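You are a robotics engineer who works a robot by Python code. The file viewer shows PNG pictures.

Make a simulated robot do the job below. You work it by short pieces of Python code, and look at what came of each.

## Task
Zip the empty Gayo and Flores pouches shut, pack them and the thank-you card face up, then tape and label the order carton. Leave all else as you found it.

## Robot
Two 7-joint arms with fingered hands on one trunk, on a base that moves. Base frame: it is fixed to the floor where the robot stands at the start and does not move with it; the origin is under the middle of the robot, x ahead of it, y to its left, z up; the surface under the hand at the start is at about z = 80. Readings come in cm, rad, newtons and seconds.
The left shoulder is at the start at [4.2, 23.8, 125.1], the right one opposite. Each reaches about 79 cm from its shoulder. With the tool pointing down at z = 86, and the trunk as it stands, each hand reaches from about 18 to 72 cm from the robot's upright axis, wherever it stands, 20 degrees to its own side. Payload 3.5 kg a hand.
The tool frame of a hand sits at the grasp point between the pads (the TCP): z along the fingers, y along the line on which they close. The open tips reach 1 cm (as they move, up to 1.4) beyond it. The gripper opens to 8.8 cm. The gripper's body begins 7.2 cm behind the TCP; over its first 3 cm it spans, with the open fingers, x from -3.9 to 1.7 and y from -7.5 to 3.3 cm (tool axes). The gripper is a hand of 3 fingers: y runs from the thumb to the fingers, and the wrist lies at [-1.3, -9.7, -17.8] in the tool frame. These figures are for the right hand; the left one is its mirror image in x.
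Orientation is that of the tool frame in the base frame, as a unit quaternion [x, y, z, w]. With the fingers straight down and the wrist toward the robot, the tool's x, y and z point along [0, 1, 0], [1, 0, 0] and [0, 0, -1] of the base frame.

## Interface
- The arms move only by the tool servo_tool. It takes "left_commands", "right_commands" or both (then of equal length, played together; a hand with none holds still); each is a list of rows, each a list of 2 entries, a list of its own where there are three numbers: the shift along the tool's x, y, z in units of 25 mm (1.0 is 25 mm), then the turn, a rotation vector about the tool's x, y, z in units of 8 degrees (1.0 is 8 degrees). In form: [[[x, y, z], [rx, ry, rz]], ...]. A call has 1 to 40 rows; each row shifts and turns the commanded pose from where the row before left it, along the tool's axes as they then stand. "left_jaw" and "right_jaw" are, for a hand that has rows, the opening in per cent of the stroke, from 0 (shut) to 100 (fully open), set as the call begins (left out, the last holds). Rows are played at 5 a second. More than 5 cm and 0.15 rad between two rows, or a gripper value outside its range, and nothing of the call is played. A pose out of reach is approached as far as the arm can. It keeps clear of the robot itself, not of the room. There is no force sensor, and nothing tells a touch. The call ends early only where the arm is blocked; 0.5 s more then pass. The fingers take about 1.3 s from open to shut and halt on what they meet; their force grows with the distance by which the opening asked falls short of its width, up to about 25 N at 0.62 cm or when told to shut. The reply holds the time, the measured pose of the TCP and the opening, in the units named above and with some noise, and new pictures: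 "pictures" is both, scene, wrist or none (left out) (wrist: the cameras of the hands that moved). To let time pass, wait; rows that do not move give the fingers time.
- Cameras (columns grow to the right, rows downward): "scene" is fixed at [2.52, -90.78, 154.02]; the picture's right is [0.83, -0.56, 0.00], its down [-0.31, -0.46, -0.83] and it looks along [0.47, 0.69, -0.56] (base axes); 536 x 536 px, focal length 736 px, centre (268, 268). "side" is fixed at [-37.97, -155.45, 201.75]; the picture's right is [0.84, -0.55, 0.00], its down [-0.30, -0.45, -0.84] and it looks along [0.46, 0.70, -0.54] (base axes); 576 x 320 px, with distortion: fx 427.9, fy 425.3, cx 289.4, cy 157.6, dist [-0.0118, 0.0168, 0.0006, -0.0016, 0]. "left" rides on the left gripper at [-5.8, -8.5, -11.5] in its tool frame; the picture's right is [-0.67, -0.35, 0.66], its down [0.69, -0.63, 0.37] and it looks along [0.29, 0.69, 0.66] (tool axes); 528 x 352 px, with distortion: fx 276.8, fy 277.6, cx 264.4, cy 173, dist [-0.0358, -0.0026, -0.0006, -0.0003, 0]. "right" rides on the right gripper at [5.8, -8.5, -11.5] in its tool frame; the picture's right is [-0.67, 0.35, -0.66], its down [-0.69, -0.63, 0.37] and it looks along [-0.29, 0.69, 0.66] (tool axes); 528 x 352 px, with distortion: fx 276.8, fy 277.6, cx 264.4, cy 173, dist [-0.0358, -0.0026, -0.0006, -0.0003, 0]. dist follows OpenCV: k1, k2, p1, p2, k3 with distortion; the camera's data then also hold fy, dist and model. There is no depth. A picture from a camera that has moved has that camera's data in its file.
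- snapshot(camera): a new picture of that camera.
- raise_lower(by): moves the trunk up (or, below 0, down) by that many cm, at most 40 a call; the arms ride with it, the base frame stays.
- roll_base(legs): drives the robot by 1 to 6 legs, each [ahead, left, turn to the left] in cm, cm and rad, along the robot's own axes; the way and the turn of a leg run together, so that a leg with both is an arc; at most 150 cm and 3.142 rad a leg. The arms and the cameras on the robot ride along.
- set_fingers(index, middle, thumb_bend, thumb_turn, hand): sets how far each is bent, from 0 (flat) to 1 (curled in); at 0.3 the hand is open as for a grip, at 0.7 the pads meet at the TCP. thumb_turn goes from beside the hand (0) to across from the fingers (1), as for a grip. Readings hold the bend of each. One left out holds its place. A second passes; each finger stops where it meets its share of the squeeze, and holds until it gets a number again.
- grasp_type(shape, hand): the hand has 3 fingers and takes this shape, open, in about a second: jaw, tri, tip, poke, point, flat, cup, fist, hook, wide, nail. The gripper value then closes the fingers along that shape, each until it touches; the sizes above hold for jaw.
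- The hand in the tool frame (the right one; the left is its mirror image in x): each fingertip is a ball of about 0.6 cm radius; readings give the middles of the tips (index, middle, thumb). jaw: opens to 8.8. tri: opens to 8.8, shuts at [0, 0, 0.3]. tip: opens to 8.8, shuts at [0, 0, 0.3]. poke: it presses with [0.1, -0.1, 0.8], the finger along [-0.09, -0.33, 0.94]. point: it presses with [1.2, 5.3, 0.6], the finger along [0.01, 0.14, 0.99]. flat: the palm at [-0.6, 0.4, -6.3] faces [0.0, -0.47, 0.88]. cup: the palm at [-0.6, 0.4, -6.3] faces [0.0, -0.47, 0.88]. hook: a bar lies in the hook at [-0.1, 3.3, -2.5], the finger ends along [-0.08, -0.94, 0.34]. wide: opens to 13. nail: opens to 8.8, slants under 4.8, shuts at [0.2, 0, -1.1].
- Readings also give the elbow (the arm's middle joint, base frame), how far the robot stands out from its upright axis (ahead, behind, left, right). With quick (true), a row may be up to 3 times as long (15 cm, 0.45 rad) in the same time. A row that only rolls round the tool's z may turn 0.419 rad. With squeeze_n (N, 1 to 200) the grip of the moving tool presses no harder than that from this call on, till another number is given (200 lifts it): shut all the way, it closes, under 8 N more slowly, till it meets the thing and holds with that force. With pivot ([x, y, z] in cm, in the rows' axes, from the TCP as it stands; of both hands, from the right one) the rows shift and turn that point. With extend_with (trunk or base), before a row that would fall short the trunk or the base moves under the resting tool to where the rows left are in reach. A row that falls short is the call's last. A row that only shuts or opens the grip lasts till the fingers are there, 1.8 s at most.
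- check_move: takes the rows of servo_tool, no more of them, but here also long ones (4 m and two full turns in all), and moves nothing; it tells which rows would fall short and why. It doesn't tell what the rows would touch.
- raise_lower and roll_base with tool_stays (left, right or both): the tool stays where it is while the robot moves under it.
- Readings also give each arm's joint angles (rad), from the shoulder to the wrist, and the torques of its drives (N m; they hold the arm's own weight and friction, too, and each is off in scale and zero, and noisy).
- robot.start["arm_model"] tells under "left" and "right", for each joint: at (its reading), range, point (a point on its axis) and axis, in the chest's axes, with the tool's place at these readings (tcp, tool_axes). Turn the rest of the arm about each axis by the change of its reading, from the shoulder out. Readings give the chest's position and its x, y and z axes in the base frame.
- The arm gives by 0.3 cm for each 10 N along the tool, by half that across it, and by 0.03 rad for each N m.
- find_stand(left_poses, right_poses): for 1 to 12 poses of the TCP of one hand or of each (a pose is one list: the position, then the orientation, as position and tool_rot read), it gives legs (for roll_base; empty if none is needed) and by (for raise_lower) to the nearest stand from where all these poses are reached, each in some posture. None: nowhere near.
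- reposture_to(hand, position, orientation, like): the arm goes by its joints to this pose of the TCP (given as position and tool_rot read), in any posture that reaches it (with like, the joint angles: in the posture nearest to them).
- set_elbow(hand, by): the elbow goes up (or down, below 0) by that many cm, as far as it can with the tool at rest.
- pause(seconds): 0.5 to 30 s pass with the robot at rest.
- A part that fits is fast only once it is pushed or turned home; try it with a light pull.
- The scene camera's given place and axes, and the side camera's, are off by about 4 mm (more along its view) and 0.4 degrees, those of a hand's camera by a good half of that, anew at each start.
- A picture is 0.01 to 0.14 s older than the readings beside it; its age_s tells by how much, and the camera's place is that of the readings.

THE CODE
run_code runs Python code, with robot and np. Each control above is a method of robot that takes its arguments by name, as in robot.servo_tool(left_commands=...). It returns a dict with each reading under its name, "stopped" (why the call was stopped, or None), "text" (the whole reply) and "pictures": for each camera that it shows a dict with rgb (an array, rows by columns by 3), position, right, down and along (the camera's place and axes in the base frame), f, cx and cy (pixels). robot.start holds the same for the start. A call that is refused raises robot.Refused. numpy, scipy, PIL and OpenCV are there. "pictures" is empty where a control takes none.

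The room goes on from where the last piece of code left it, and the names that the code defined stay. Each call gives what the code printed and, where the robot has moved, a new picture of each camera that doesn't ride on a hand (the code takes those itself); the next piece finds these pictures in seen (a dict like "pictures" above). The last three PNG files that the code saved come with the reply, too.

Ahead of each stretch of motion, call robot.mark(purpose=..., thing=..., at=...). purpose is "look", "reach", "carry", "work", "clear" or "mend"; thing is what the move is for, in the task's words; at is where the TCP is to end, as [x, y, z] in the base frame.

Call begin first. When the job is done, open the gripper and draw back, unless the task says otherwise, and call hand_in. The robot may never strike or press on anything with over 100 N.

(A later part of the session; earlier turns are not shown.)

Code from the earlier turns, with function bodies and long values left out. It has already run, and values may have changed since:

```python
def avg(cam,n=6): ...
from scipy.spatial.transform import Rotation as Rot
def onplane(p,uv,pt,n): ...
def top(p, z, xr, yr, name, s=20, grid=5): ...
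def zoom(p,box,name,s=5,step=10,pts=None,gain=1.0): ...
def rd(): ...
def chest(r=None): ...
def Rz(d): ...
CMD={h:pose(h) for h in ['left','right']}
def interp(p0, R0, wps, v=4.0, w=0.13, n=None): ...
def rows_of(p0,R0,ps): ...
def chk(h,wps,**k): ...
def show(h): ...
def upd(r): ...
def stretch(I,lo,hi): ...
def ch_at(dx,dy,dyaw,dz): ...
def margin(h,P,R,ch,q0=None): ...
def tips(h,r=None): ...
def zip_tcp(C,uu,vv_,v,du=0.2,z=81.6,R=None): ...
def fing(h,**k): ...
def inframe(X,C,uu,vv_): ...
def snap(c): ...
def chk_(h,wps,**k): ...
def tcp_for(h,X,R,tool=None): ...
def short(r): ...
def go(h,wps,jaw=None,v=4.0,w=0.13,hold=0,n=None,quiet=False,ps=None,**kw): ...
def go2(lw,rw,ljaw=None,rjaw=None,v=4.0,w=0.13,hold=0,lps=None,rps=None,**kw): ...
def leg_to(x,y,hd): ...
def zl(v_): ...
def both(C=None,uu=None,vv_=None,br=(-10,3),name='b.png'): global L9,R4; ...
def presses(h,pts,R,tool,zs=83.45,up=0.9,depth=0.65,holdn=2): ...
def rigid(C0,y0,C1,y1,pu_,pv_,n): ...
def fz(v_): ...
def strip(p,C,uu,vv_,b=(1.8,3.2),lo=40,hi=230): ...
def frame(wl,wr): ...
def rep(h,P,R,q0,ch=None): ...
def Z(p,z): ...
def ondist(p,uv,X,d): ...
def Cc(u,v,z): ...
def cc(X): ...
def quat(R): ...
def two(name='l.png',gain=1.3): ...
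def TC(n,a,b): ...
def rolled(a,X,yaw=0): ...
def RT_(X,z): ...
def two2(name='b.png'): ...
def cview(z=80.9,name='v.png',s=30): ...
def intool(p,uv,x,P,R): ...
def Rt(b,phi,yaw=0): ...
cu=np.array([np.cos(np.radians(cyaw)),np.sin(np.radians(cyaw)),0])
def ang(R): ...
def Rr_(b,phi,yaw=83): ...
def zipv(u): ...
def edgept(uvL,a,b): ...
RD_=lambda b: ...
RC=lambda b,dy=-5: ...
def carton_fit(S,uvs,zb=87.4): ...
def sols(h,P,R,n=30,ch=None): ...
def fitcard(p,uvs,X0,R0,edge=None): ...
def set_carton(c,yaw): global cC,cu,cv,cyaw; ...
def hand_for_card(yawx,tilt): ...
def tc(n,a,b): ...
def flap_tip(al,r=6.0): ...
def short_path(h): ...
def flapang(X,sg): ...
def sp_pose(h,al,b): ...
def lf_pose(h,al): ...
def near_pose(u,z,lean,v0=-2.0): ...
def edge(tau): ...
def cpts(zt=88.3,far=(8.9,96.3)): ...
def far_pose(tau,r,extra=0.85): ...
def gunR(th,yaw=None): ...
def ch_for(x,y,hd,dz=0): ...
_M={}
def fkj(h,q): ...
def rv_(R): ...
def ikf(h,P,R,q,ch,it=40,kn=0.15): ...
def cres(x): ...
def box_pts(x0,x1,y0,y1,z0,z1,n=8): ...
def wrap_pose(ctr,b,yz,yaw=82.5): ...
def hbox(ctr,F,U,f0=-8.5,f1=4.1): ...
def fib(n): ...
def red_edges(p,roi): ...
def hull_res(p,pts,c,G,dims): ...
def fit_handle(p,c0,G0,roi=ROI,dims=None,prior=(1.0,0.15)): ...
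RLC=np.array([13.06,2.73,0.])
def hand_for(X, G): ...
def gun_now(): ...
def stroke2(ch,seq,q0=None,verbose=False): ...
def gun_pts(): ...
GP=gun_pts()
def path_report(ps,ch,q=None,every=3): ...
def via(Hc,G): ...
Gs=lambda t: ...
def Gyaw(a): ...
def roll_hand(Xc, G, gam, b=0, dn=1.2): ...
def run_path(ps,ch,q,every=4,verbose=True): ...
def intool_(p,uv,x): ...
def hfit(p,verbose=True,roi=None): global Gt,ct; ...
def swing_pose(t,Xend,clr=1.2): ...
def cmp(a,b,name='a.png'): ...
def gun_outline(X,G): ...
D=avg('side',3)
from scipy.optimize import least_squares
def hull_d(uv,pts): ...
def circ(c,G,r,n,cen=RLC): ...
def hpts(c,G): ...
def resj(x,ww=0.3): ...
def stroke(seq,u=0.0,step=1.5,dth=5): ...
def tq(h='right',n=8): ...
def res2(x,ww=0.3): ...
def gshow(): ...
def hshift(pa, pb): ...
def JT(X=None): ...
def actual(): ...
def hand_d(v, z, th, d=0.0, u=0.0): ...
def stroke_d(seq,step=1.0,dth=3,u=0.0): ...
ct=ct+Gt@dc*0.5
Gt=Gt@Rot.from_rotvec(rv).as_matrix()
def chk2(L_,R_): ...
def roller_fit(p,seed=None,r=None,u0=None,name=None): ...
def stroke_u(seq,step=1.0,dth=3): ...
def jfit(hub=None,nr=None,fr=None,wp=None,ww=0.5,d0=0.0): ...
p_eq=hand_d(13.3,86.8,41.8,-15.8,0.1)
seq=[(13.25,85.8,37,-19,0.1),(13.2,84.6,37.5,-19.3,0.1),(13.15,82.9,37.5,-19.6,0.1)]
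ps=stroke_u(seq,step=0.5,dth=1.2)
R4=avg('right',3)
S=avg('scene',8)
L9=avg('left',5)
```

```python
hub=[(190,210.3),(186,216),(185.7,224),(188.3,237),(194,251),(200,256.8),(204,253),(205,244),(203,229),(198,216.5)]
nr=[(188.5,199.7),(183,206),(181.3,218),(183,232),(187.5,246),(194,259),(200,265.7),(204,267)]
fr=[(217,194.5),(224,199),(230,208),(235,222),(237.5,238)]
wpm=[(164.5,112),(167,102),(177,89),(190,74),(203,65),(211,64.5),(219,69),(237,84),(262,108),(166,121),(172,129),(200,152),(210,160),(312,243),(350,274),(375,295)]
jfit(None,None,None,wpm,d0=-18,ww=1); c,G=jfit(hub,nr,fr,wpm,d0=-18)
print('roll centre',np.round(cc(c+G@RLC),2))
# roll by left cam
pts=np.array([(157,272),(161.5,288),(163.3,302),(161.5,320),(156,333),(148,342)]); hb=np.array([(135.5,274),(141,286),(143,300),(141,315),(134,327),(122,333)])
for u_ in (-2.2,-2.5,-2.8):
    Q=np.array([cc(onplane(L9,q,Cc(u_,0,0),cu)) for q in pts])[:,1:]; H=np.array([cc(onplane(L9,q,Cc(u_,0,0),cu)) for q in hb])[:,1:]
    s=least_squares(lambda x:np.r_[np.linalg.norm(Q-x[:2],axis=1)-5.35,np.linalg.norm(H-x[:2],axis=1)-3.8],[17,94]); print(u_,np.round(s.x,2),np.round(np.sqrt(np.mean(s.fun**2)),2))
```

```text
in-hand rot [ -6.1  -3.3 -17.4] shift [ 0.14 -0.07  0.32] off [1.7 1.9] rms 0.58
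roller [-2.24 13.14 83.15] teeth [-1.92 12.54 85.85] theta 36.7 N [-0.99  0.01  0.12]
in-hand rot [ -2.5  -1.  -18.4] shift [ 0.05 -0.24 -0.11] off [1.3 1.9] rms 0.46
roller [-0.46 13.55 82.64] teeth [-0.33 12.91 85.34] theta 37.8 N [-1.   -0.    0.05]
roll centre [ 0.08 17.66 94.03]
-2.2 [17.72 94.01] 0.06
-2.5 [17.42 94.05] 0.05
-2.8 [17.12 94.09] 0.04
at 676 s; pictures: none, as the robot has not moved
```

```python
seq=[(13.15,82.9,37.5,-19.6,0.1),(13.2,82.9,47,-18.5,0.4),(13.4,82.3,53,-18,0.5),(13.9,82.3,60,-18,0.5)]
ps=stroke_u(seq,step=0.5,dth=2)
print(len(ps),robot.check_move(right_commands=rows_of(*CMD['right'],ps))['text'].split('\n')[0][:200])
robot.mark(purpose='work',thing='tape on the order carton (cut)',at=list(map(float,ps[-1][0])))
r=go('right',None,ps=ps); gshow(); show('left')
R4=avg('right',3); S=avg('scene',8); L9=avg('left',5)
zoom(R4,(130,30,400,300),'a.png',s=4,gain=1.5)
zoom(S,(160,160,290,320),'b.png',s=7,gain=1.5)
zoom(L9,(100,160,280,350),'c.png',s=5,gain=1.9)
```

```text
12 every row is in reach
right t 678.3 pos [ 55.92   5.63 101.57] err [0.22 0.44 0.28] rot err deg [ 0.46 -0.08 -0.49] w 5.09 bend [0.92, 0.92, 0.73, 0.1] tips [[0.45, -1.12, -3.68], [-0.89, -0.99, -3.6], [3.7, 4.38, -3.63]] 
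  q [1.859, 0.379, -1.913, 1.773, 0.581, -1.4, -2.525] tq [8.36, 4.81, 0.75, -1.14, 1.18, -0.74, -0.94] elbow [34.6, -25.28, 124.51] stopped None
roller [ 0.53  8.11 86.11] cmd [ 0.5   7.5  85.98] theta 42.5 N(u,v,z) [-1.    0.01 -0.  ]
left t 678.3 pos [ 44.9  -16.67  89.23] err [0.13 0.3  0.69] rot err deg [-0.43  0.02  0.01] w 0.02 bend [0.71, 0.71, 0.71, 1.0] tips [[-0.59, -0.23, 0.24], [0.97, 0.28, 0.31], [0.3, 0.06, -0.03]] 
  q [0.929, 0.08, -1.401, 1.623, 0.079, -2.005, 2.243] tq [5.38, 1.06, 2.08, 1.69, 1.05, 0.26, -0.1] elbow [30.76, 16.27, 97.8] stopped None
at 678 s; pictures: scene, side, a.png, b.png, c.png
```

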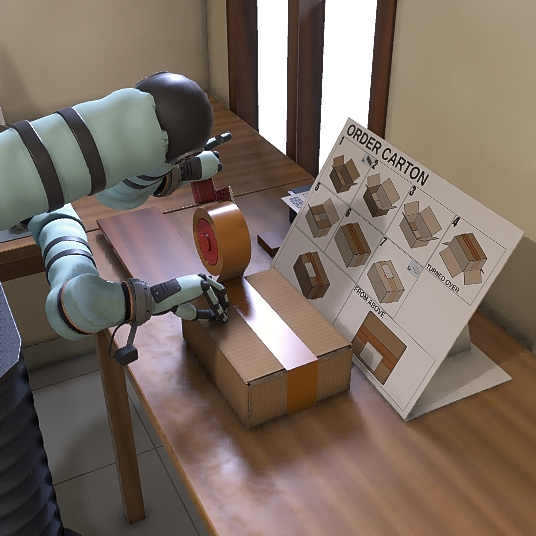

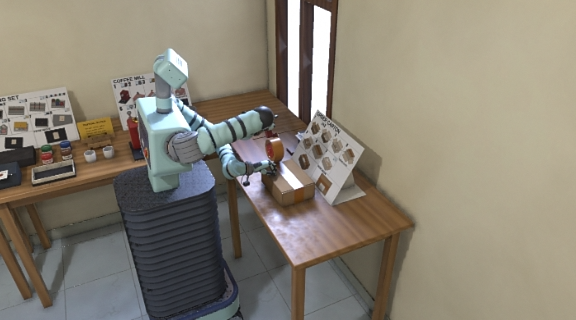

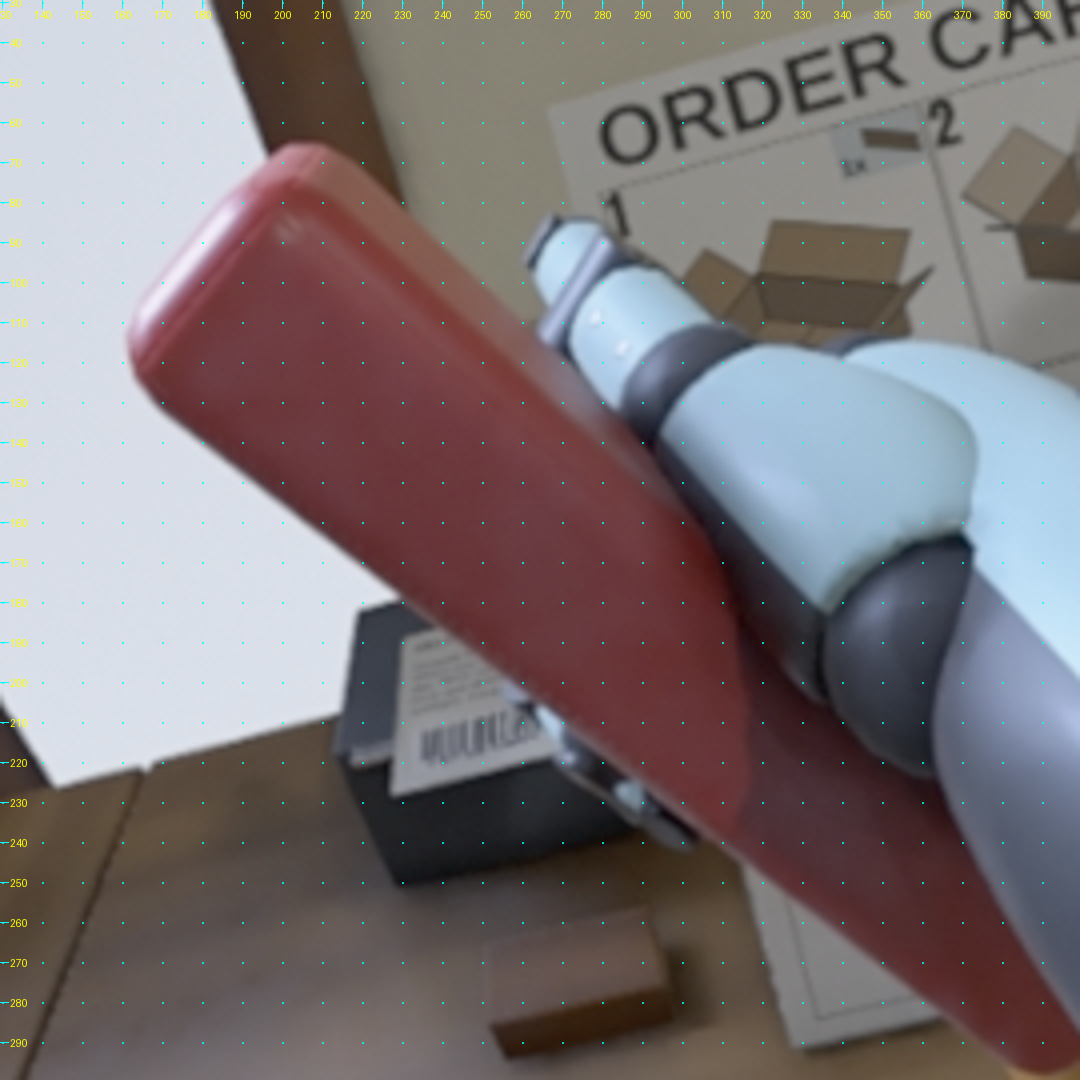

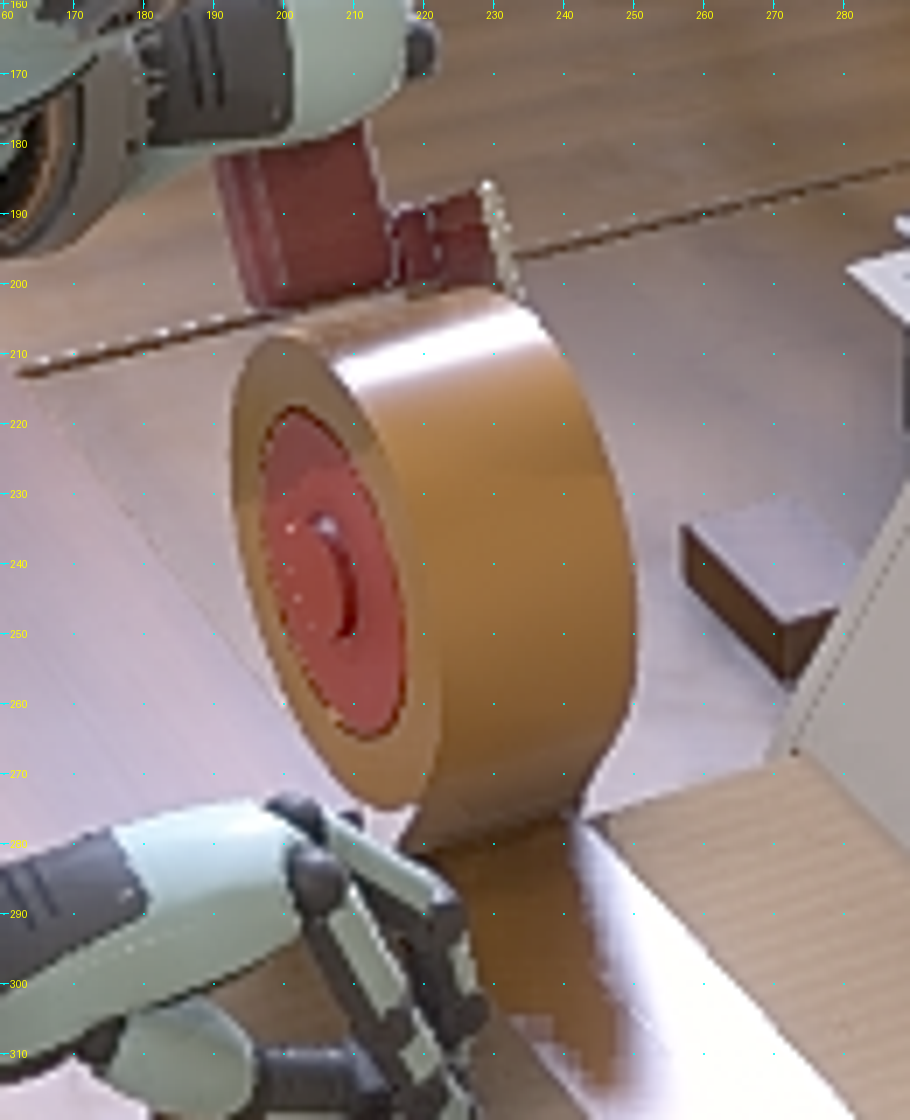

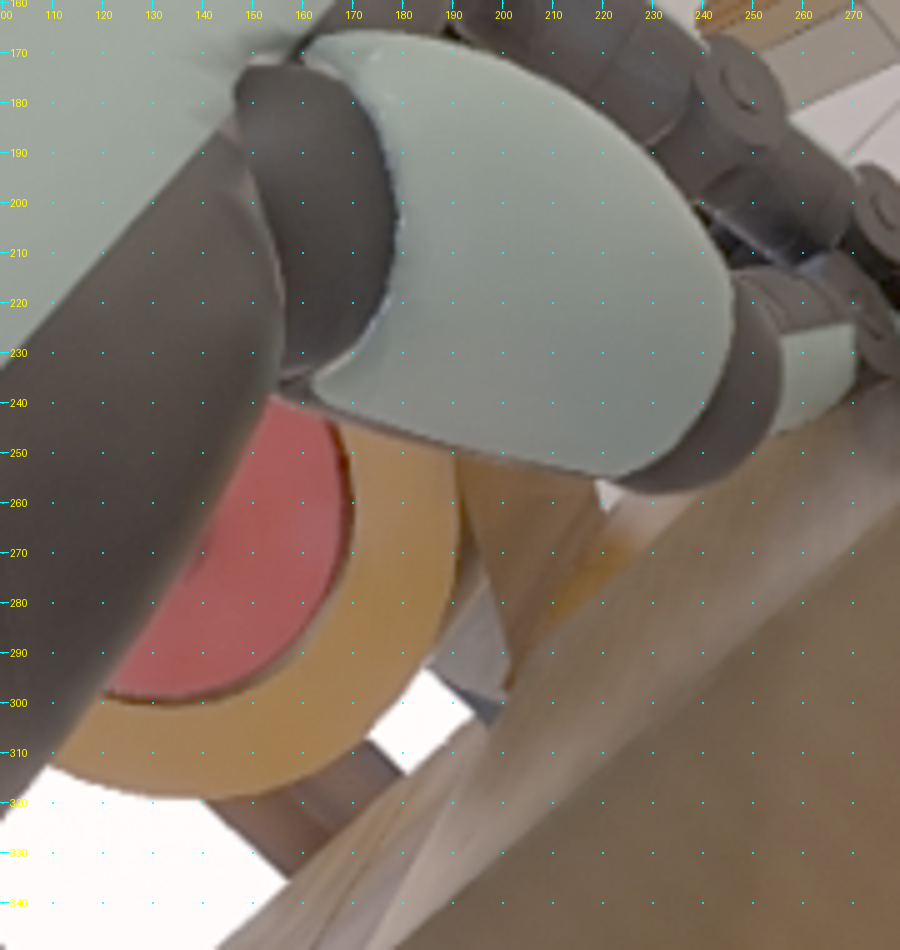

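```python
hub=[(201.5,217.5),(197.3,224),(197,232),(199.5,245),(205,258),(211.5,265),(216,261),(217.3,252),(215,237),(209.5,223)]
nr=[(199,207),(194,213),(192.3,226),(194,240),(199,255),(206,268),(212,274),(217,274.7)]
fr=[(229,201),(236,206),(243,218),(248,232),(250.3,248),(249.5,260)]
wpm=[(161.5,113),(164,103),(174,89),(187,74),(199,65.5),(207,65),(215,69),(232,84),(262,111),(163,122),(170,131),(200,156),(228,179),(315,246),(350,273),(378,294)]
c,G=jfit(hub,nr,fr,wpm,d0=-18)
print('roll centre',np.round(cc(c+G@RLC),2),'roller (first model)',np.round(cc(c+G@[23.58,-3.2,0]),2))
pts=np.array([(190,250),(191.5,265),(189.5,282),(184,294),(173,306.5),(158,316),(140,319),(120,316.5)]); hb=np.array([(166,245),(170,260),(167,276),(159,289),(146,298),(130,300)])
for u_ in (-1.9,-2.2,-2.5,-2.8):
    Q=np.array([cc(onplane(L9,q,Cc(u_,0,0),cu)) for q in pts])[:,1:]; H=np.array([cc(onplane(L9,q,Cc(u_,0,0),cu)) for q in hb])[:,1:]
    s=least_squares(lambda x:np.r_[np.linalg.norm(Q-x[:2],axis=1)-5.35,np.linalg.norm(H-x[:2],axis=1)-3.8],[14,94]); print(u_,np.round(s.x,2),np.round(np.sqrt(np.mean(s.fun**2)),2))
print(np.round(JT(Cc(0,12.5,85)),3))
```

```text
in-hand rot [ -1.8  -1.2 -17.4] shift [ 0.01 -0.27 -0.1 ] off [1.4 1.9] rms 0.49
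roller [ 0.   14.5  82.37] teeth [ 0.09 12.89 84.63] theta 59.9 N [-1.   -0.    0.04]
roll centre [ 0.43 14.03 94.47] roller (first model) [ 0.01 13.88 82.4 ]
-1.9 [13.94 94.59] 0.07
-2.2 [13.67 94.64] 0.06
-2.5 [13.4  94.69] 0.06
-2.8 [13.13 94.74] 0.06
[[ 0.27  0.14  0.44]
 [ 0.3  -0.35  0.17]
 [-0.04  0.43  0.21]
 [-0.39  0.05 -0.11]
 [-0.2  -0.1  -0.1 ]
 [-0.19  0.12 -0.13]
 [-0.09  0.16 -0.08]]
at 678 s; pictures: none, as the robot has not moved
```

```python
seq=[(13.9,82.3,60,-18,0.5),(15.6,82.6,60,-14.5,0.4),(17.6,85.2,57,-13.5,0.3)]
ps=stroke_u(seq,step=0.8,dth=2)
print(len(ps),robot.check_move(right_commands=rows_of(*CMD['right'],ps))['text'].split('\n')[0][:200])
robot.mark(purpose='clear',thing='tape gun',at=list(map(float,ps[-1][0])))
r=go('right',None,ps=ps); gshow(); show('left')
R4=avg('right',3); S=avg('scene',8); L9=avg('left',5)
zoom(R4,(130,30,400,300),'a.png',s=4,gain=1.5)
zoom(S,(150,150,280,310),'b.png',s=7,gain=1.5)
zoom(L9,(60,160,280,350),'c.png',s=5,gain=1.9)
```

```text
8 every row is in reach
right t 680.4 pos [ 56.13  10.26 103.82] err [0.13 0.15 0.01] rot err deg [ 0.73 -0.3  -0.27] w 5.12 bend [0.93, 0.94, 0.73, 0.11] tips [[0.24, -1.22, -3.64], [-0.88, -0.75, -3.88], [4.02, 4.35, -3.63]] 
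  q [1.899, 0.276, -1.848, 1.667, 0.658, -1.389, -2.559] tq [12.97, 3.53, 7.66, -1.72, -1.17, -0.92, -0.37] elbow [34.85, -21.53, 124.89] stopped None
roller [ 0.39 13.22 87.79] cmd [ 0.3  12.83 88.02] theta 44.3 N(u,v,z) [-1.    0.01 -0.  ]
left t 680.4 pos [ 44.9  -16.69  89.23] err [0.13 0.28 0.69] rot err deg [-0.36 -0.06  0.05] w 0.02 bend [0.71, 0.71, 0.71, 1.0] tips [[-0.59, -0.23, 0.24], [0.97, 0.28, 0.31], [0.3, 0.06, -0.03]] 
  q [0.927, 0.08, -1.401, 1.627, 0.079, -2.011, 2.243] tq [6.05, -0.14, 2.25, 1.47, 1.02, 0.54, -0.09] elbow [30.97, 16.21, 97.28] stopped None
at 680 s; pictures: scene, side, a.png, b.png, c.png
```

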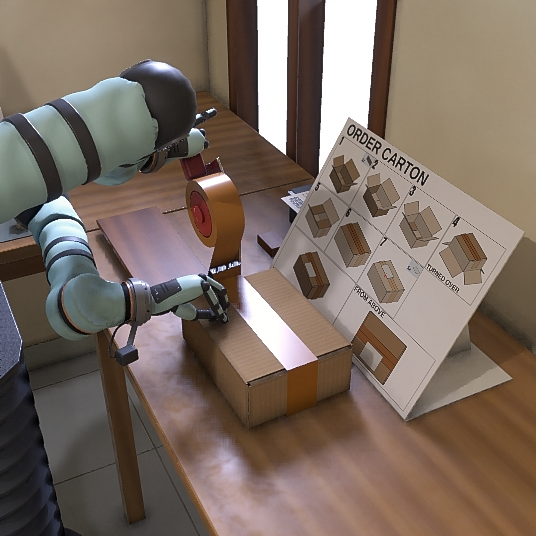

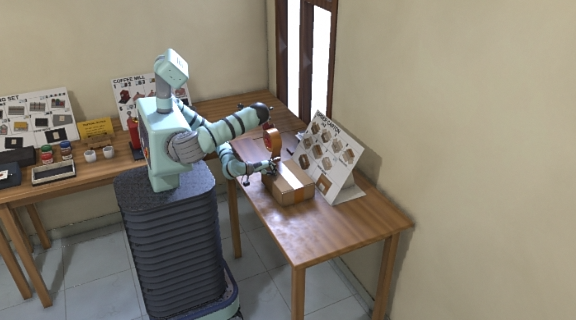

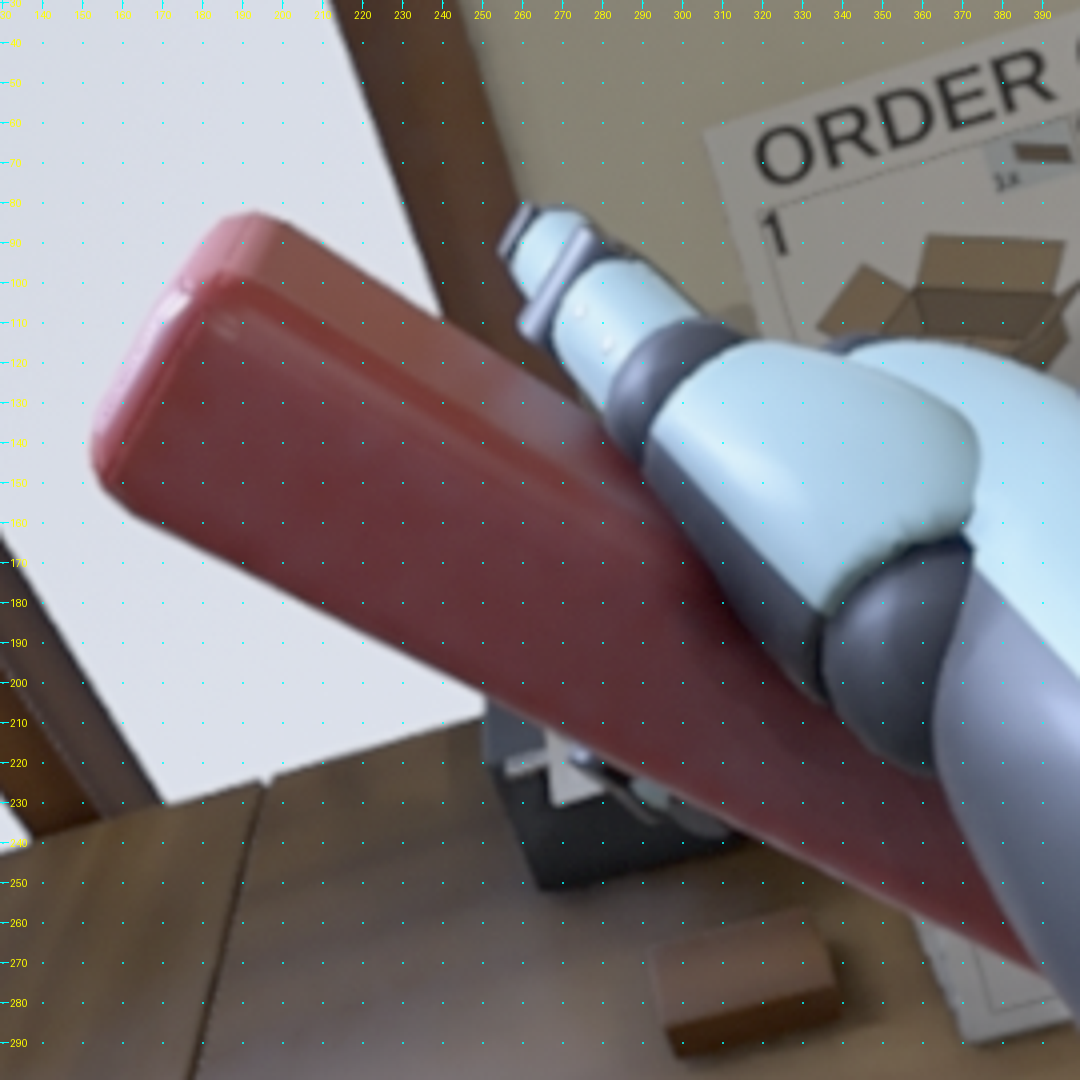

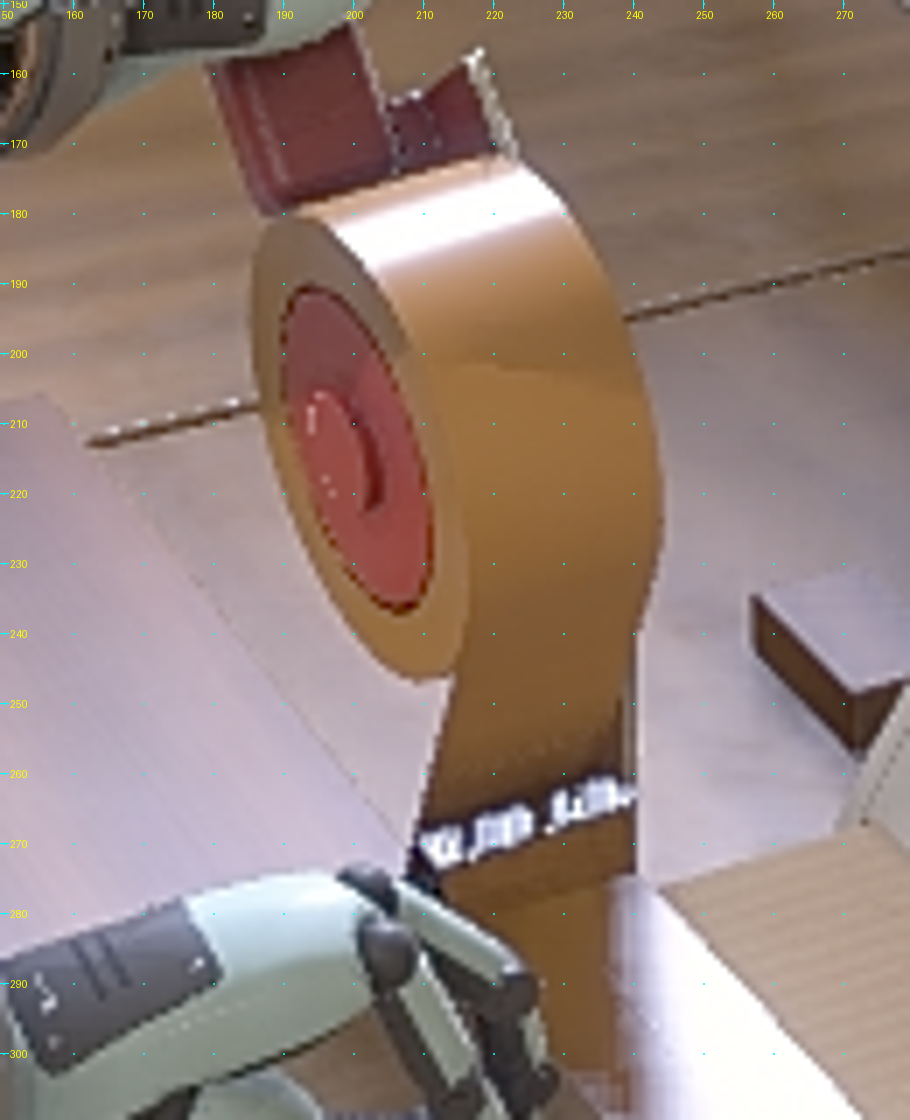

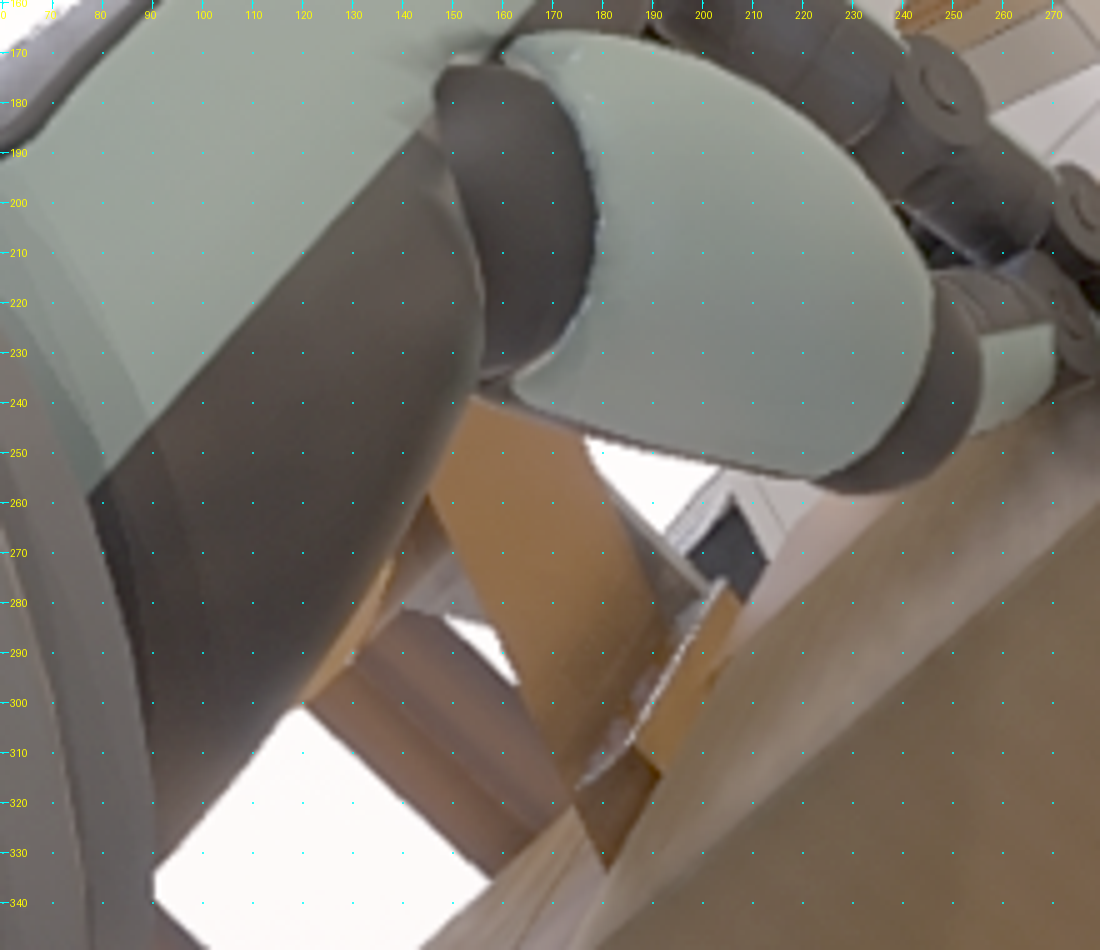

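```python
ch=chest(); print(ch)
def hand_c(c,G): 
    R_=G@Gt.T; return (np.array(c,float)-R_@ct,R_)
def flatG(yaw,pitch=0,roll=0): return Rz(yaw)@Rot.from_euler('y',pitch,degrees=True).as_matrix()@Rot.from_euler('x',roll,degrees=True).as_matrix()
rng=np.random.default_rng(0); lo,hi=_M['right'][-2:]
def sols(P,R,ch,n=25):
    out=[]
    for k in range(n):
        q,e,m,pts=ikf('right',P,R,lo+(hi-lo)*(0.15+0.7*rng.random(7)),ch,it=80)
        if e<0.2 and not any(np.abs(q-o[0]).max()<0.4 for o in out): out.append((q,m,pts))
    return out
for yaw,cpos in ((0,(22.5,-53)),(20,(23,-55)),(40,(24,-55))):
    P,R=hand_c([*cpos,82.9],flatG(yaw))
    for q,m,pts in sols(P,R,ch): print(yaw,np.round(q,2),'m %.2f'%m,'el',np.round(pts[3]),'wr',np.round(pts[5]))
top(S,80,(18,70),(-72,-25),'a.png',s=16); top(D,80,(15,70),(-75,-25),'b.png',s=14)
```

```text
(array([  1.96,  -0.09, 118.5 ]), array([[ 0.99,  0.13,  0.1 ],
       [-0.13,  0.99, -0.01],
       [-0.1 , -0.  ,  0.99]]))
0 [ 0.91  1.58 -1.68  1.95 -2.64  1.23  2.49] m 0.22 el [  9. -54. 119.] wr [ 25. -47.  97.]
0 [ 0.54 -0.26  1.23  1.94 -0.14 -1.69 -1.97] m 0.15 el [ 16. -20.  91.] wr [ 25. -47.  97.]
0 [ 0.51  1.56 -1.19  1.94 -2.71  1.37  2.33] m 0.15 el [  6. -55. 117.] wr [ 25. -47.  97.]
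0 [-0.12  0.66  0.15  1.91  0.95 -2.12 -0.58] m 0.60 el [ -3. -43.  95.] wr [ 25. -47.  97.]
0 [-0.11  1.1  -0.19  1.91  1.15 -1.87 -0.29] m 0.60 el [ -2. -51. 104.] wr [ 25. -47.  97.]
0 [0.05 0.15 0.56 1.92 2.17 2.11 0.53] m 0.55 el [  3. -30.  89.] wr [ 25. -47.  97.]
0 [ 0.95 -0.29  1.73  1.94 -0.41 -1.37 -2.39] m 0.11 el [ 24. -18.  97.] wr [ 25. -47.  97.]
0 [ 0.08  0.1   0.6   1.92  0.42 -2.09 -1.23] m 0.51 el [  4. -29.  88.] wr [ 25. -47.  97.]
20 [ 1.2  -0.15  2.09  1.94  2.18  1.22 -0.67] m 0.25 el [ 29. -20. 102.] wr [ 24. -48.  97.]
20 [ 0.29  1.58 -0.98  1.94 -2.78  1.19  2.08] m 0.08 el [  4. -55. 117.] wr [ 24. -48.  97.]
20 [ 1.47  0.09  2.46  1.93 -0.38 -0.94  2.67] m 0.11 el [ 34. -25. 111.] wr [ 24. -48.  97.]
20 [ 0.82  1.63 -1.63  1.95  0.95 -1.05 -0.28] m 0.56 el [  8. -54. 120.] wr [ 24. -48.  97.]
20 [-0.14  0.51  0.32  1.92  0.78 -1.9  -1.21] m 0.59 el [ -4. -39.  93.] wr [ 24. -48.  97.]
20 [-0.16  0.6   0.25  1.92  2.78  1.87  0.82] m 0.08 el [ -4. -41.  94.] wr [ 24. -48.  97.]
20 [0.05 0.13 0.64 1.93 2.4  1.92 0.25] m 0.46 el [  3. -30.  89.] wr [ 24. -48.  97.]
20 [ 0.14  1.53 -0.77  1.94  1.03 -1.26 -0.46] m 0.58 el [  2. -55. 115.] wr [ 24. -48.  97.]
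20 [ 0.64  1.62 -1.4   1.95 -2.76  1.1   2.23] m 0.10 el [  6. -55. 119.] wr [ 24. -48.  97.]
40 [ 1.36 -0.    2.33  1.96 -0.17 -1.25  2.52] m 0.23 el [ 32. -23. 107.] wr [ 22. -48.  97.]
40 [ 0.78  1.66 -1.61  1.98  0.75 -0.89 -0.53] m 0.54 el [  7. -55. 120.] wr [ 22. -48.  97.]
40 [-0.26  1.04 -0.03  1.94  0.93 -1.43 -1.21] m 0.58 el [ -6. -49. 103.] wr [ 22. -48.  97.]
40 [-0.21  0.61  0.26  1.94  0.85 -1.67 -1.54] m 0.57 el [ -6. -41.  95.] wr [ 22. -48.  97.]
40 [ 0.1   0.02  0.78  1.96  2.54  1.83 -0.18] m 0.33 el [  4. -27.  88.] wr [ 22. -48.  97.]
40 [ 0.81 -0.25  1.65  1.98  2.29  1.6  -0.85] m 0.15 el [ 22. -20.  95.] wr [ 22. -48.  97.]
40 [ 0.05  1.54 -0.71  1.96 -2.83  1.05  1.78] m 0.03 el [  1. -55. 115.] wr [ 22. -48.  97.]
40 [-0.09  1.46 -0.5   1.95  0.91 -1.13 -0.88] m 0.56 el [ -1. -54. 113.] wr [ 22. -48.  97.]
40 [ 1.15 -0.16  2.06  1.97  2.26  1.42 -1.11] m 0.24 el [ 29. -21. 101.] wr [ 22. -48.  97.]
at 680 s; pictures: a.png, b.png
```

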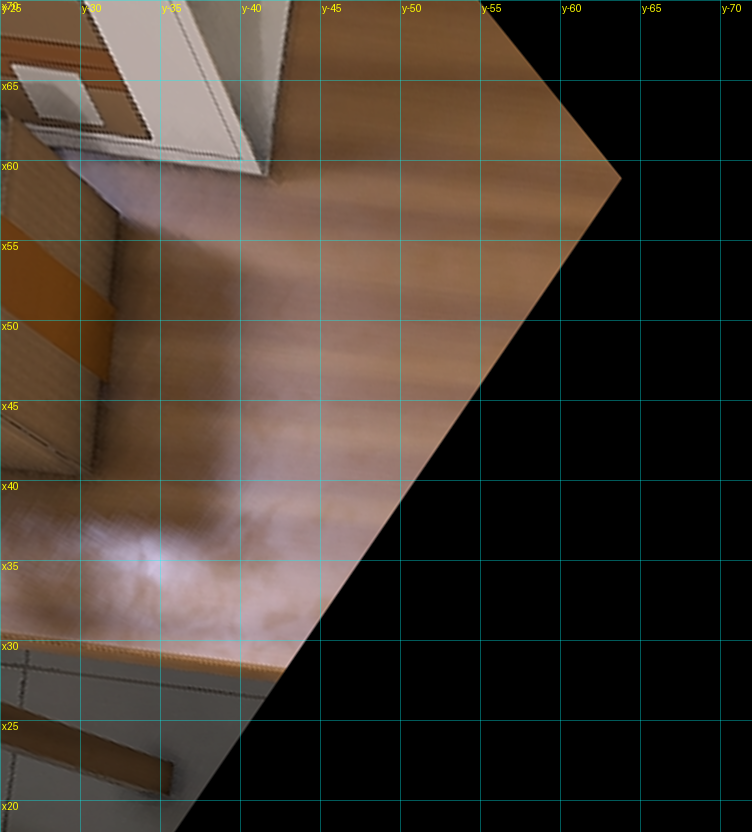

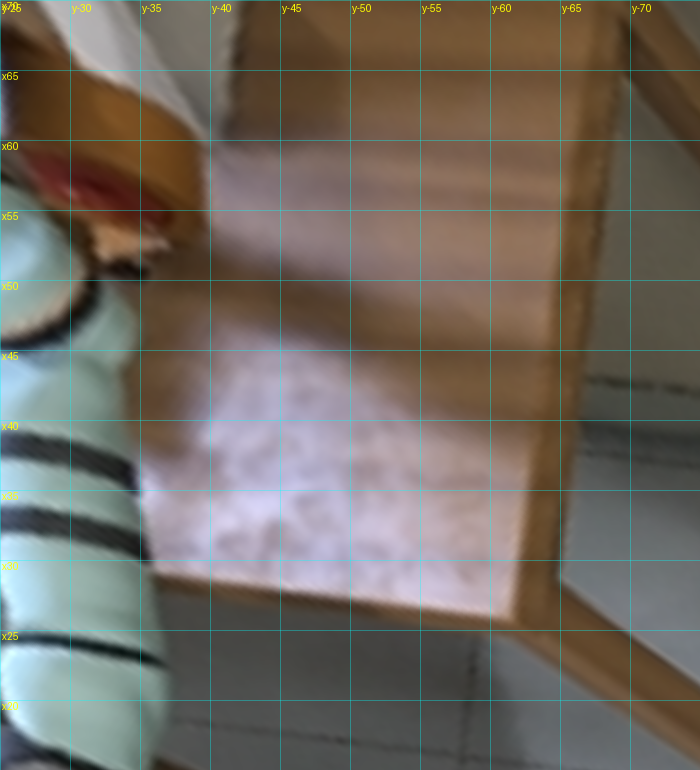

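```python
cp,cR=ch
def fkw(q,h='right'):
    P,R,J,Pp=fkj(h,q); return cp+cR@P,cR@R,cp+Pp@cR.T
COM=np.array([11.5,1.5,-0.5])
def gun_state(P,R):
    G=R@Gt; c=P+R@ct; tg=np.cross(COM/100,G.T@[0,0,-3.7]); g=c+GP@G.T
    return c,G,tg,g
def rep(ps,q=None,every=2):
    q=np.array(rd()['right_joint angles']) if q is None else q
    for i,(P,R) in enumerate(ps):
        q,e,m,pts=ikf('right',P,R,q,ch,it=14,kn=0.08); c,G,tg,g=gun_state(P,R); k=g[:,2].argmin()
        if i%every==0 or i==len(ps)-1 or e>0.3: print(i,'e%.1f m%.2f'%(e,m),np.round(q,1),'el',np.round(pts[3]),'c',np.round(c),'nose el %d az %d'%(np.degrees(np.arcsin(G[2,0])),np.degrees(np.arctan2(G[1,0],G[0,0]))),'tq U %.2f N %.2f'%(tg[1],tg[2]),'low',np.round(g[k]),'xmax %.0f ymin %.0f'%(g[:,0].max(),g[:,1].min()))
    return q
def pre_lay(yaw,pitch,h,cxy=(22.7,-54)):
    G0=flatG(yaw); c0=np.array([*cxy,82.9]); piv=c0+G0@[24.5,-3.2,-2.9]; G=flatG(yaw,pitch)
    return hand_c(piv+[0,0,h]-G@[24.5,-3.2,-2.9],G)
q0=np.array(rd()['right_joint angles'])
pU=hand_d(8,94.5,68,-5); pV=hand_d(-10,94,85,-2,-1)
psA=interp(*CMD['right'],[hand_d(16.5,91,60,-7),pU,pV],v=4,w=0.12)
qV=rep(psA)
for pitch in (25,40):
    P,R=pre_lay(5,pitch,2.0)
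    for qs in ([0.8,1.6,-1.6,1.95,1.0,-1.2,0.1],[-0.11,1.1,-0.19,1.91,1.15,-1.87,-0.29]):
        qE,e,m,pts=ikf('right',P,R,np.array(qs),ch,kn=0.02); print('--- pitch',pitch,np.round(qE,2),e,m)
        rep([fkw(qV+(qE-qV)*t)[:2] for t in np.linspace(0,1,9)],qV,every=1)
```

```text
0 e0.0 m0.49 [ 1.9  0.4 -1.8  1.7  0.6 -1.4 -2.5] el [ 34. -24. 127.] c [ 52.   6. 110.] nose el -48 az -95 tq U -0.01 N -0.32 low [54. -8. 89.] xmax 55 ymin -10
2 e0.0 m0.58 [ 2.   0.5 -1.8  1.9  0.6 -1.4 -2.4] el [ 33. -28. 129.] c [ 52.   2. 114.] nose el -55 az -95 tq U -0.02 N -0.29 low [54. -9. 92.] xmax 55 ymin -13
4 e0.0 m0.46 [ 2.   0.7 -1.8  2.1  0.5 -1.3 -2.4] el [ 31. -34. 131.] c [ 51.  -4. 116.] nose el -60 az -95 tq U -0.02 N -0.26 low [ 53. -13.  93.] xmax 54 ymin -18
6 e0.0 m0.34 [ 1.9  1.  -1.8  2.2  0.3 -1.2 -2.3] el [ 28. -40. 130.] c [ 50. -10. 118.] nose el -65 az -95 tq U -0.02 N -0.22 low [ 53. -17.  93.] xmax 53 ymin -24
8 e0.0 m0.26 [ 1.8  1.2 -1.8  2.3  0.1 -1.  -2.3] el [ 23. -46. 129.] c [ 49. -17. 118.] nose el -71 az -95 tq U -0.02 N -0.19 low [ 52. -23.  93.] xmax 52 ymin -30
10 e0.0 m0.25 [ 1.7  1.4 -1.8  2.3 -0.2 -0.8 -2.1] el [ 18. -50. 128.] c [ 48. -24. 118.] nose el -77 az -95 tq U -0.02 N -0.15 low [ 51. -27.  93.] xmax 51 ymin -36
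12 e0.0 m0.29 [ 1.5  1.6 -1.7  2.2 -0.6 -0.6 -1.9] el [ 12. -53. 127.] c [ 47. -31. 118.] nose el -83 az -95 tq U -0.02 N -0.11 low [ 50. -32.  92.] xmax 50 ymin -41
--- pitch 25 [ 1.16  1.59 -1.58  1.89  1.88 -1.92 -0.23] 2.051814438990749e-14 0.6281095925532703
0 e0.0 m0.29 [ 1.5  1.6 -1.7  2.2 -0.6 -0.6 -1.9] el [ 12. -53. 127.] c [ 47. -31. 118.] nose el -83 az -95 tq U -0.02 N -0.11 low [ 50. -32.  92.] xmax 50 ymin -41
1 e0.0 m0.33 [ 1.5  1.6 -1.6  2.2 -0.3 -0.8 -1.7] el [ 12. -53. 126.] c [ 49. -37. 116.] nose el -74 az 117 tq U 0.07 N 0.03 low [ 50. -29.  92.] xmax 52 ymin -42
2 e0.0 m0.38 [ 1.4  1.6 -1.6  2.1  0.1 -1.  -1.5] el [ 12. -53. 125.] c [ 49. -43. 112.] nose el -54 az 100 tq U 0.16 N 0.12 low [ 50. -29.  92.] xmax 52 ymin -48
3 e0.0 m0.42 [ 1.4  1.6 -1.6  2.1  0.4 -1.1 -1.3] el [ 12. -53. 125.] c [ 47. -48. 109.] nose el -38 az 86 tq U 0.25 N 0.17 low [ 52. -29.  93.] xmax 54 ymin -54
4 e0.0 m0.46 [ 1.3  1.6 -1.6  2.1  0.7 -1.3 -1.1] el [ 12. -53. 124.] c [ 44. -52. 105.] nose el -26 az 70 tq U 0.32 N 0.17 low [ 44. -38.  92.] xmax 56 ymin -58
5 e0.0 m0.50 [ 1.3  1.6 -1.6  2.   1.  -1.5 -0.9] el [ 12. -53. 124.] c [ 40. -54. 101.] nose el -18 az 54 tq U 0.37 N 0.13 low [ 44. -40.  91.] xmax 57 ymin -60
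6 e0.0 m0.54 [ 1.2  1.6 -1.6  2.   1.3 -1.6 -0.6] el [ 12. -53. 123.] c [ 35. -55.  98.] nose el -16 az 37 tq U 0.39 N 0.08 low [ 55. -44.  89.] xmax 57 ymin -60
7 e0.0 m0.59 [ 1.2  1.6 -1.6  1.9  1.6 -1.8 -0.4] el [ 11. -54. 123.] c [ 30. -55.  96.] nose el -18 az 20 tq U 0.39 N 0.02 low [ 53. -50.  85.] xmax 54 ymin -58
8 e0.0 m0.63 [ 1.2  1.6 -1.6  1.9  1.9 -1.9 -0.2] el [ 12. -54. 123.] c [ 26. -54.  95.] nose el -25 az 5 tq U 0.38 N -0.02 low [ 48. -55.  82.] xmax 50 ymin -56
--- pitch 25 [ 0.38  1.39 -0.53  1.86  1.99 -2.52 -0.03] 2.1059621188436756e-11 0.3418829274247166
0 e0.0 m0.29 [ 1.5  1.6 -1.7  2.2 -0.6 -0.6 -1.9] el [ 12. -53. 127.] c [ 47. -31. 118.] nose el -83 az -95 tq U -0.02 N -0.11 low [ 50. -32.  92.] xmax 50 ymin -41
1 e0.0 m0.34 [ 1.5  1.6 -1.6  2.2 -0.3 -0.9 -1.6] el [ 13. -53. 126.] c [ 49. -37. 117.] nose el -73 az 101 tq U 0.05 N 0.05 low [ 52. -28.  93.] xmax 52 ymin -42
2 e0.0 m0.38 [ 1.4  1.6 -1.5  2.1  0.1 -1.1 -1.3] el [ 13. -53. 125.] c [ 49. -42. 114.] nose el -52 az 86 tq U 0.13 N 0.17 low [ 54. -27.  95.] xmax 55 ymin -47
3 e0.0 m0.43 [ 1.3  1.6 -1.5  2.1  0.4 -1.3 -1.1] el [ 13. -53. 124.] c [ 48. -47. 110.] nose el -35 az 73 tq U 0.22 N 0.23 low [ 49. -37.  95.] xmax 59 ymin -53
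4 e0.0 m0.47 [ 1.2  1.5 -1.5  2.   0.7 -1.5 -0.8] el [ 13. -53. 123.] c [ 45. -51. 106.] nose el -22 az 58 tq U 0.30 N 0.22 low [ 49. -38.  94.] xmax 61 ymin -57
5 e0.0 m0.51 [ 1.2  1.5 -1.4  2.   1.  -1.7 -0.6] el [ 13. -53. 122.] c [ 40. -53. 102.] nose el -15 az 43 tq U 0.36 N 0.17 low [ 46. -40.  92.] xmax 61 ymin -58
6 e0.0 m0.55 [ 1.1  1.5 -1.4  2.   1.4 -1.8 -0.4] el [ 13. -53. 122.] c [ 35. -54.  99.] nose el -15 az 28 tq U 0.39 N 0.10 low [ 46. -42.  90.] xmax 59 ymin -58
7 e0.0 m0.59 [ 1.1  1.6 -1.5  1.9  1.6 -1.9 -0.3] el [ 12. -54. 122.] c [ 31. -54.  96.] nose el -18 az 15 tq U 0.39 N 0.03 low [ 53. -51.  86.] xmax 55 ymin -57
8 e0.0 m0.63 [ 1.1  1.6 -1.5  1.9  1.9 -2.  -0.2] el [ 11. -54. 122.] c [ 26. -54.  95.] nose el -25 az 5 tq U 0.38 N -0.02 low [ 48. -55.  82.] xmax 50 ymin -56
--- pitch 40 [ 1.39  1.44 -1.71  1.68  2.28 -2.36 -0.16] 5.4500813726277906e-14 0.5070714828290419
0 e0.0 m0.29 [ 1.5  1.6 -1.7  2.2 -0.6 -0.6 -1.9] el [ 12. -53. 127.] c [ 47. -31. 118.] nose el -83 az -95 tq U -0.02 N -0.11 low [ 50. -32.  92.] xmax 50 ymin -41
1 e0.0 m0.36 [ 1.5  1.6 -1.6  2.2 -0.2 -0.8 -1.7] el [ 12. -53. 126.] c [ 50. -38. 116.] nose el -74 az 110 tq U 0.06 N 0.03 low [ 51. -30.  92.] xmax 52 ymin -43
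2 e0.0 m0.43 [ 1.4  1.6 -1.6  2.1  0.2 -1.1 -1.5] el [ 13. -53. 125.] c [ 50. -44. 113.] nose el -55 az 92 tq U 0.15 N 0.13 low [ 53. -30.  93.] xmax 55 ymin -49
3 e0.0 m0.50 [ 1.4  1.6 -1.6  2.   0.5 -1.3 -1.3] el [ 13. -53. 124.] c [ 48. -50. 110.] nose el -40 az 76 tq U 0.24 N 0.17 low [ 56. -33.  93.] xmax 58 ymin -55
4 e0.0 m0.56 [ 1.3  1.5 -1.5  2.   0.9 -1.5 -1.1] el [ 14. -53. 124.] c [ 45. -53. 106.] nose el -30 az 60 tq U 0.31 N 0.16 low [ 58. -37.  92.] xmax 60 ymin -59
5 e0.0 m0.63 [ 1.3  1.5 -1.5  1.9  1.2 -1.8 -0.8] el [ 14. -53. 123.] c [ 41. -55. 103.] nose el -26 az 44 tq U 0.35 N 0.11 low [ 58. -43.  90.] xmax 60 ymin -61
6 e0.0 m0.70 [ 1.3  1.5 -1.5  1.8  1.6 -2.  -0.6] el [ 15. -53. 123.] c [ 37. -56. 101.] nose el -27 az 29 tq U 0.36 N 0.06 low [ 57. -49.  88.] xmax 59 ymin -60
7 e0.0 m0.67 [ 1.3  1.5 -1.6  1.7  1.9 -2.2 -0.4] el [ 16. -52. 123.] c [ 33. -55. 100.] nose el -32 az 15 tq U 0.35 N 0.00 low [ 53. -53.  84.] xmax 55 ymin -58
8 e0.0 m0.52 [ 1.4  1.4 -1.7  1.7  2.3 -2.3 -0.2] el [ 17. -52. 123.] c [ 30. -53. 100.] nose el -40 az 5 tq U 0.31 N -0.04 low [ 48. -55.  82.] xmax 51 ymin -56
--- pitch 40 [ 1.06  1.43 -1.26  1.68  2.42 -2.7   0.07] 1.497691615040616e-11 0.1580199796287145
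0 e0.0 m0.29 [ 1.5  1.6 -1.7  2.2 -0.6 -0.6 -1.9] el [ 12. -53. 127.] c [ 47. -31. 118.] nose el -83 az -95 tq U -0.02 N -0.11 low [ 50. -32.  92.] xmax 50 ymin -41
1 e0.0 m0.36 [ 1.5  1.6 -1.6  2.2 -0.2 -0.9 -1.6] el [ 12. -53. 126.] c [ 50. -38. 117.] nose el -72 az 100 tq U 0.05 N 0.05 low [ 52. -29.  93.] xmax 53 ymin -43
2 e0.0 m0.43 [ 1.4  1.6 -1.6  2.1  0.2 -1.2 -1.4] el [ 13. -53. 125.] c [ 50. -45. 114.] nose el -52 az 83 tq U 0.15 N 0.16 low [ 55. -30.  95.] xmax 57 ymin -50
3 e0.0 m0.50 [ 1.3  1.6 -1.5  2.   0.6 -1.4 -1.1] el [ 13. -53. 124.] c [ 48. -50. 111.] nose el -36 az 67 tq U 0.24 N 0.20 low [ 49. -40.  95.] xmax 60 ymin -56
4 e0.0 m0.56 [ 1.3  1.5 -1.5  1.9  0.9 -1.7 -0.9] el [ 14. -53. 123.] c [ 44. -54. 107.] nose el -27 az 51 tq U 0.31 N 0.18 low [ 49. -42.  94.] xmax 62 ymin -59
5 e0.0 m0.63 [ 1.3  1.5 -1.5  1.9  1.3 -1.9 -0.6] el [ 14. -53. 123.] c [ 40. -55. 104.] nose el -24 az 35 tq U 0.35 N 0.13 low [ 48. -44.  92.] xmax 61 ymin -60
6 e0.0 m0.70 [ 1.3  1.5 -1.5  1.8  1.7 -2.1 -0.4] el [ 15. -53. 122.] c [ 36. -55. 102.] nose el -27 az 21 tq U 0.36 N 0.07 low [ 56. -50.  89.] xmax 59 ymin -59
7 e0.0 m0.57 [ 1.3  1.5 -1.6  1.7  2.  -2.3 -0.2] el [ 16. -52. 122.] c [ 32. -54. 101.] nose el -33 az 10 tq U 0.34 N 0.01 low [ 52. -54.  85.] xmax 55 ymin -57
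8 e0.0 m0.49 [ 1.4  1.4 -1.7  1.7  2.3 -2.4 -0.2] el [ 16. -52. 123.] c [ 30. -53. 100.] nose el -40 az 5 tq U 0.31 N -0.04 low [ 48. -55.  82.] xmax 51 ymin -56
at 680 s; pictures: none, as the robot has not moved
```

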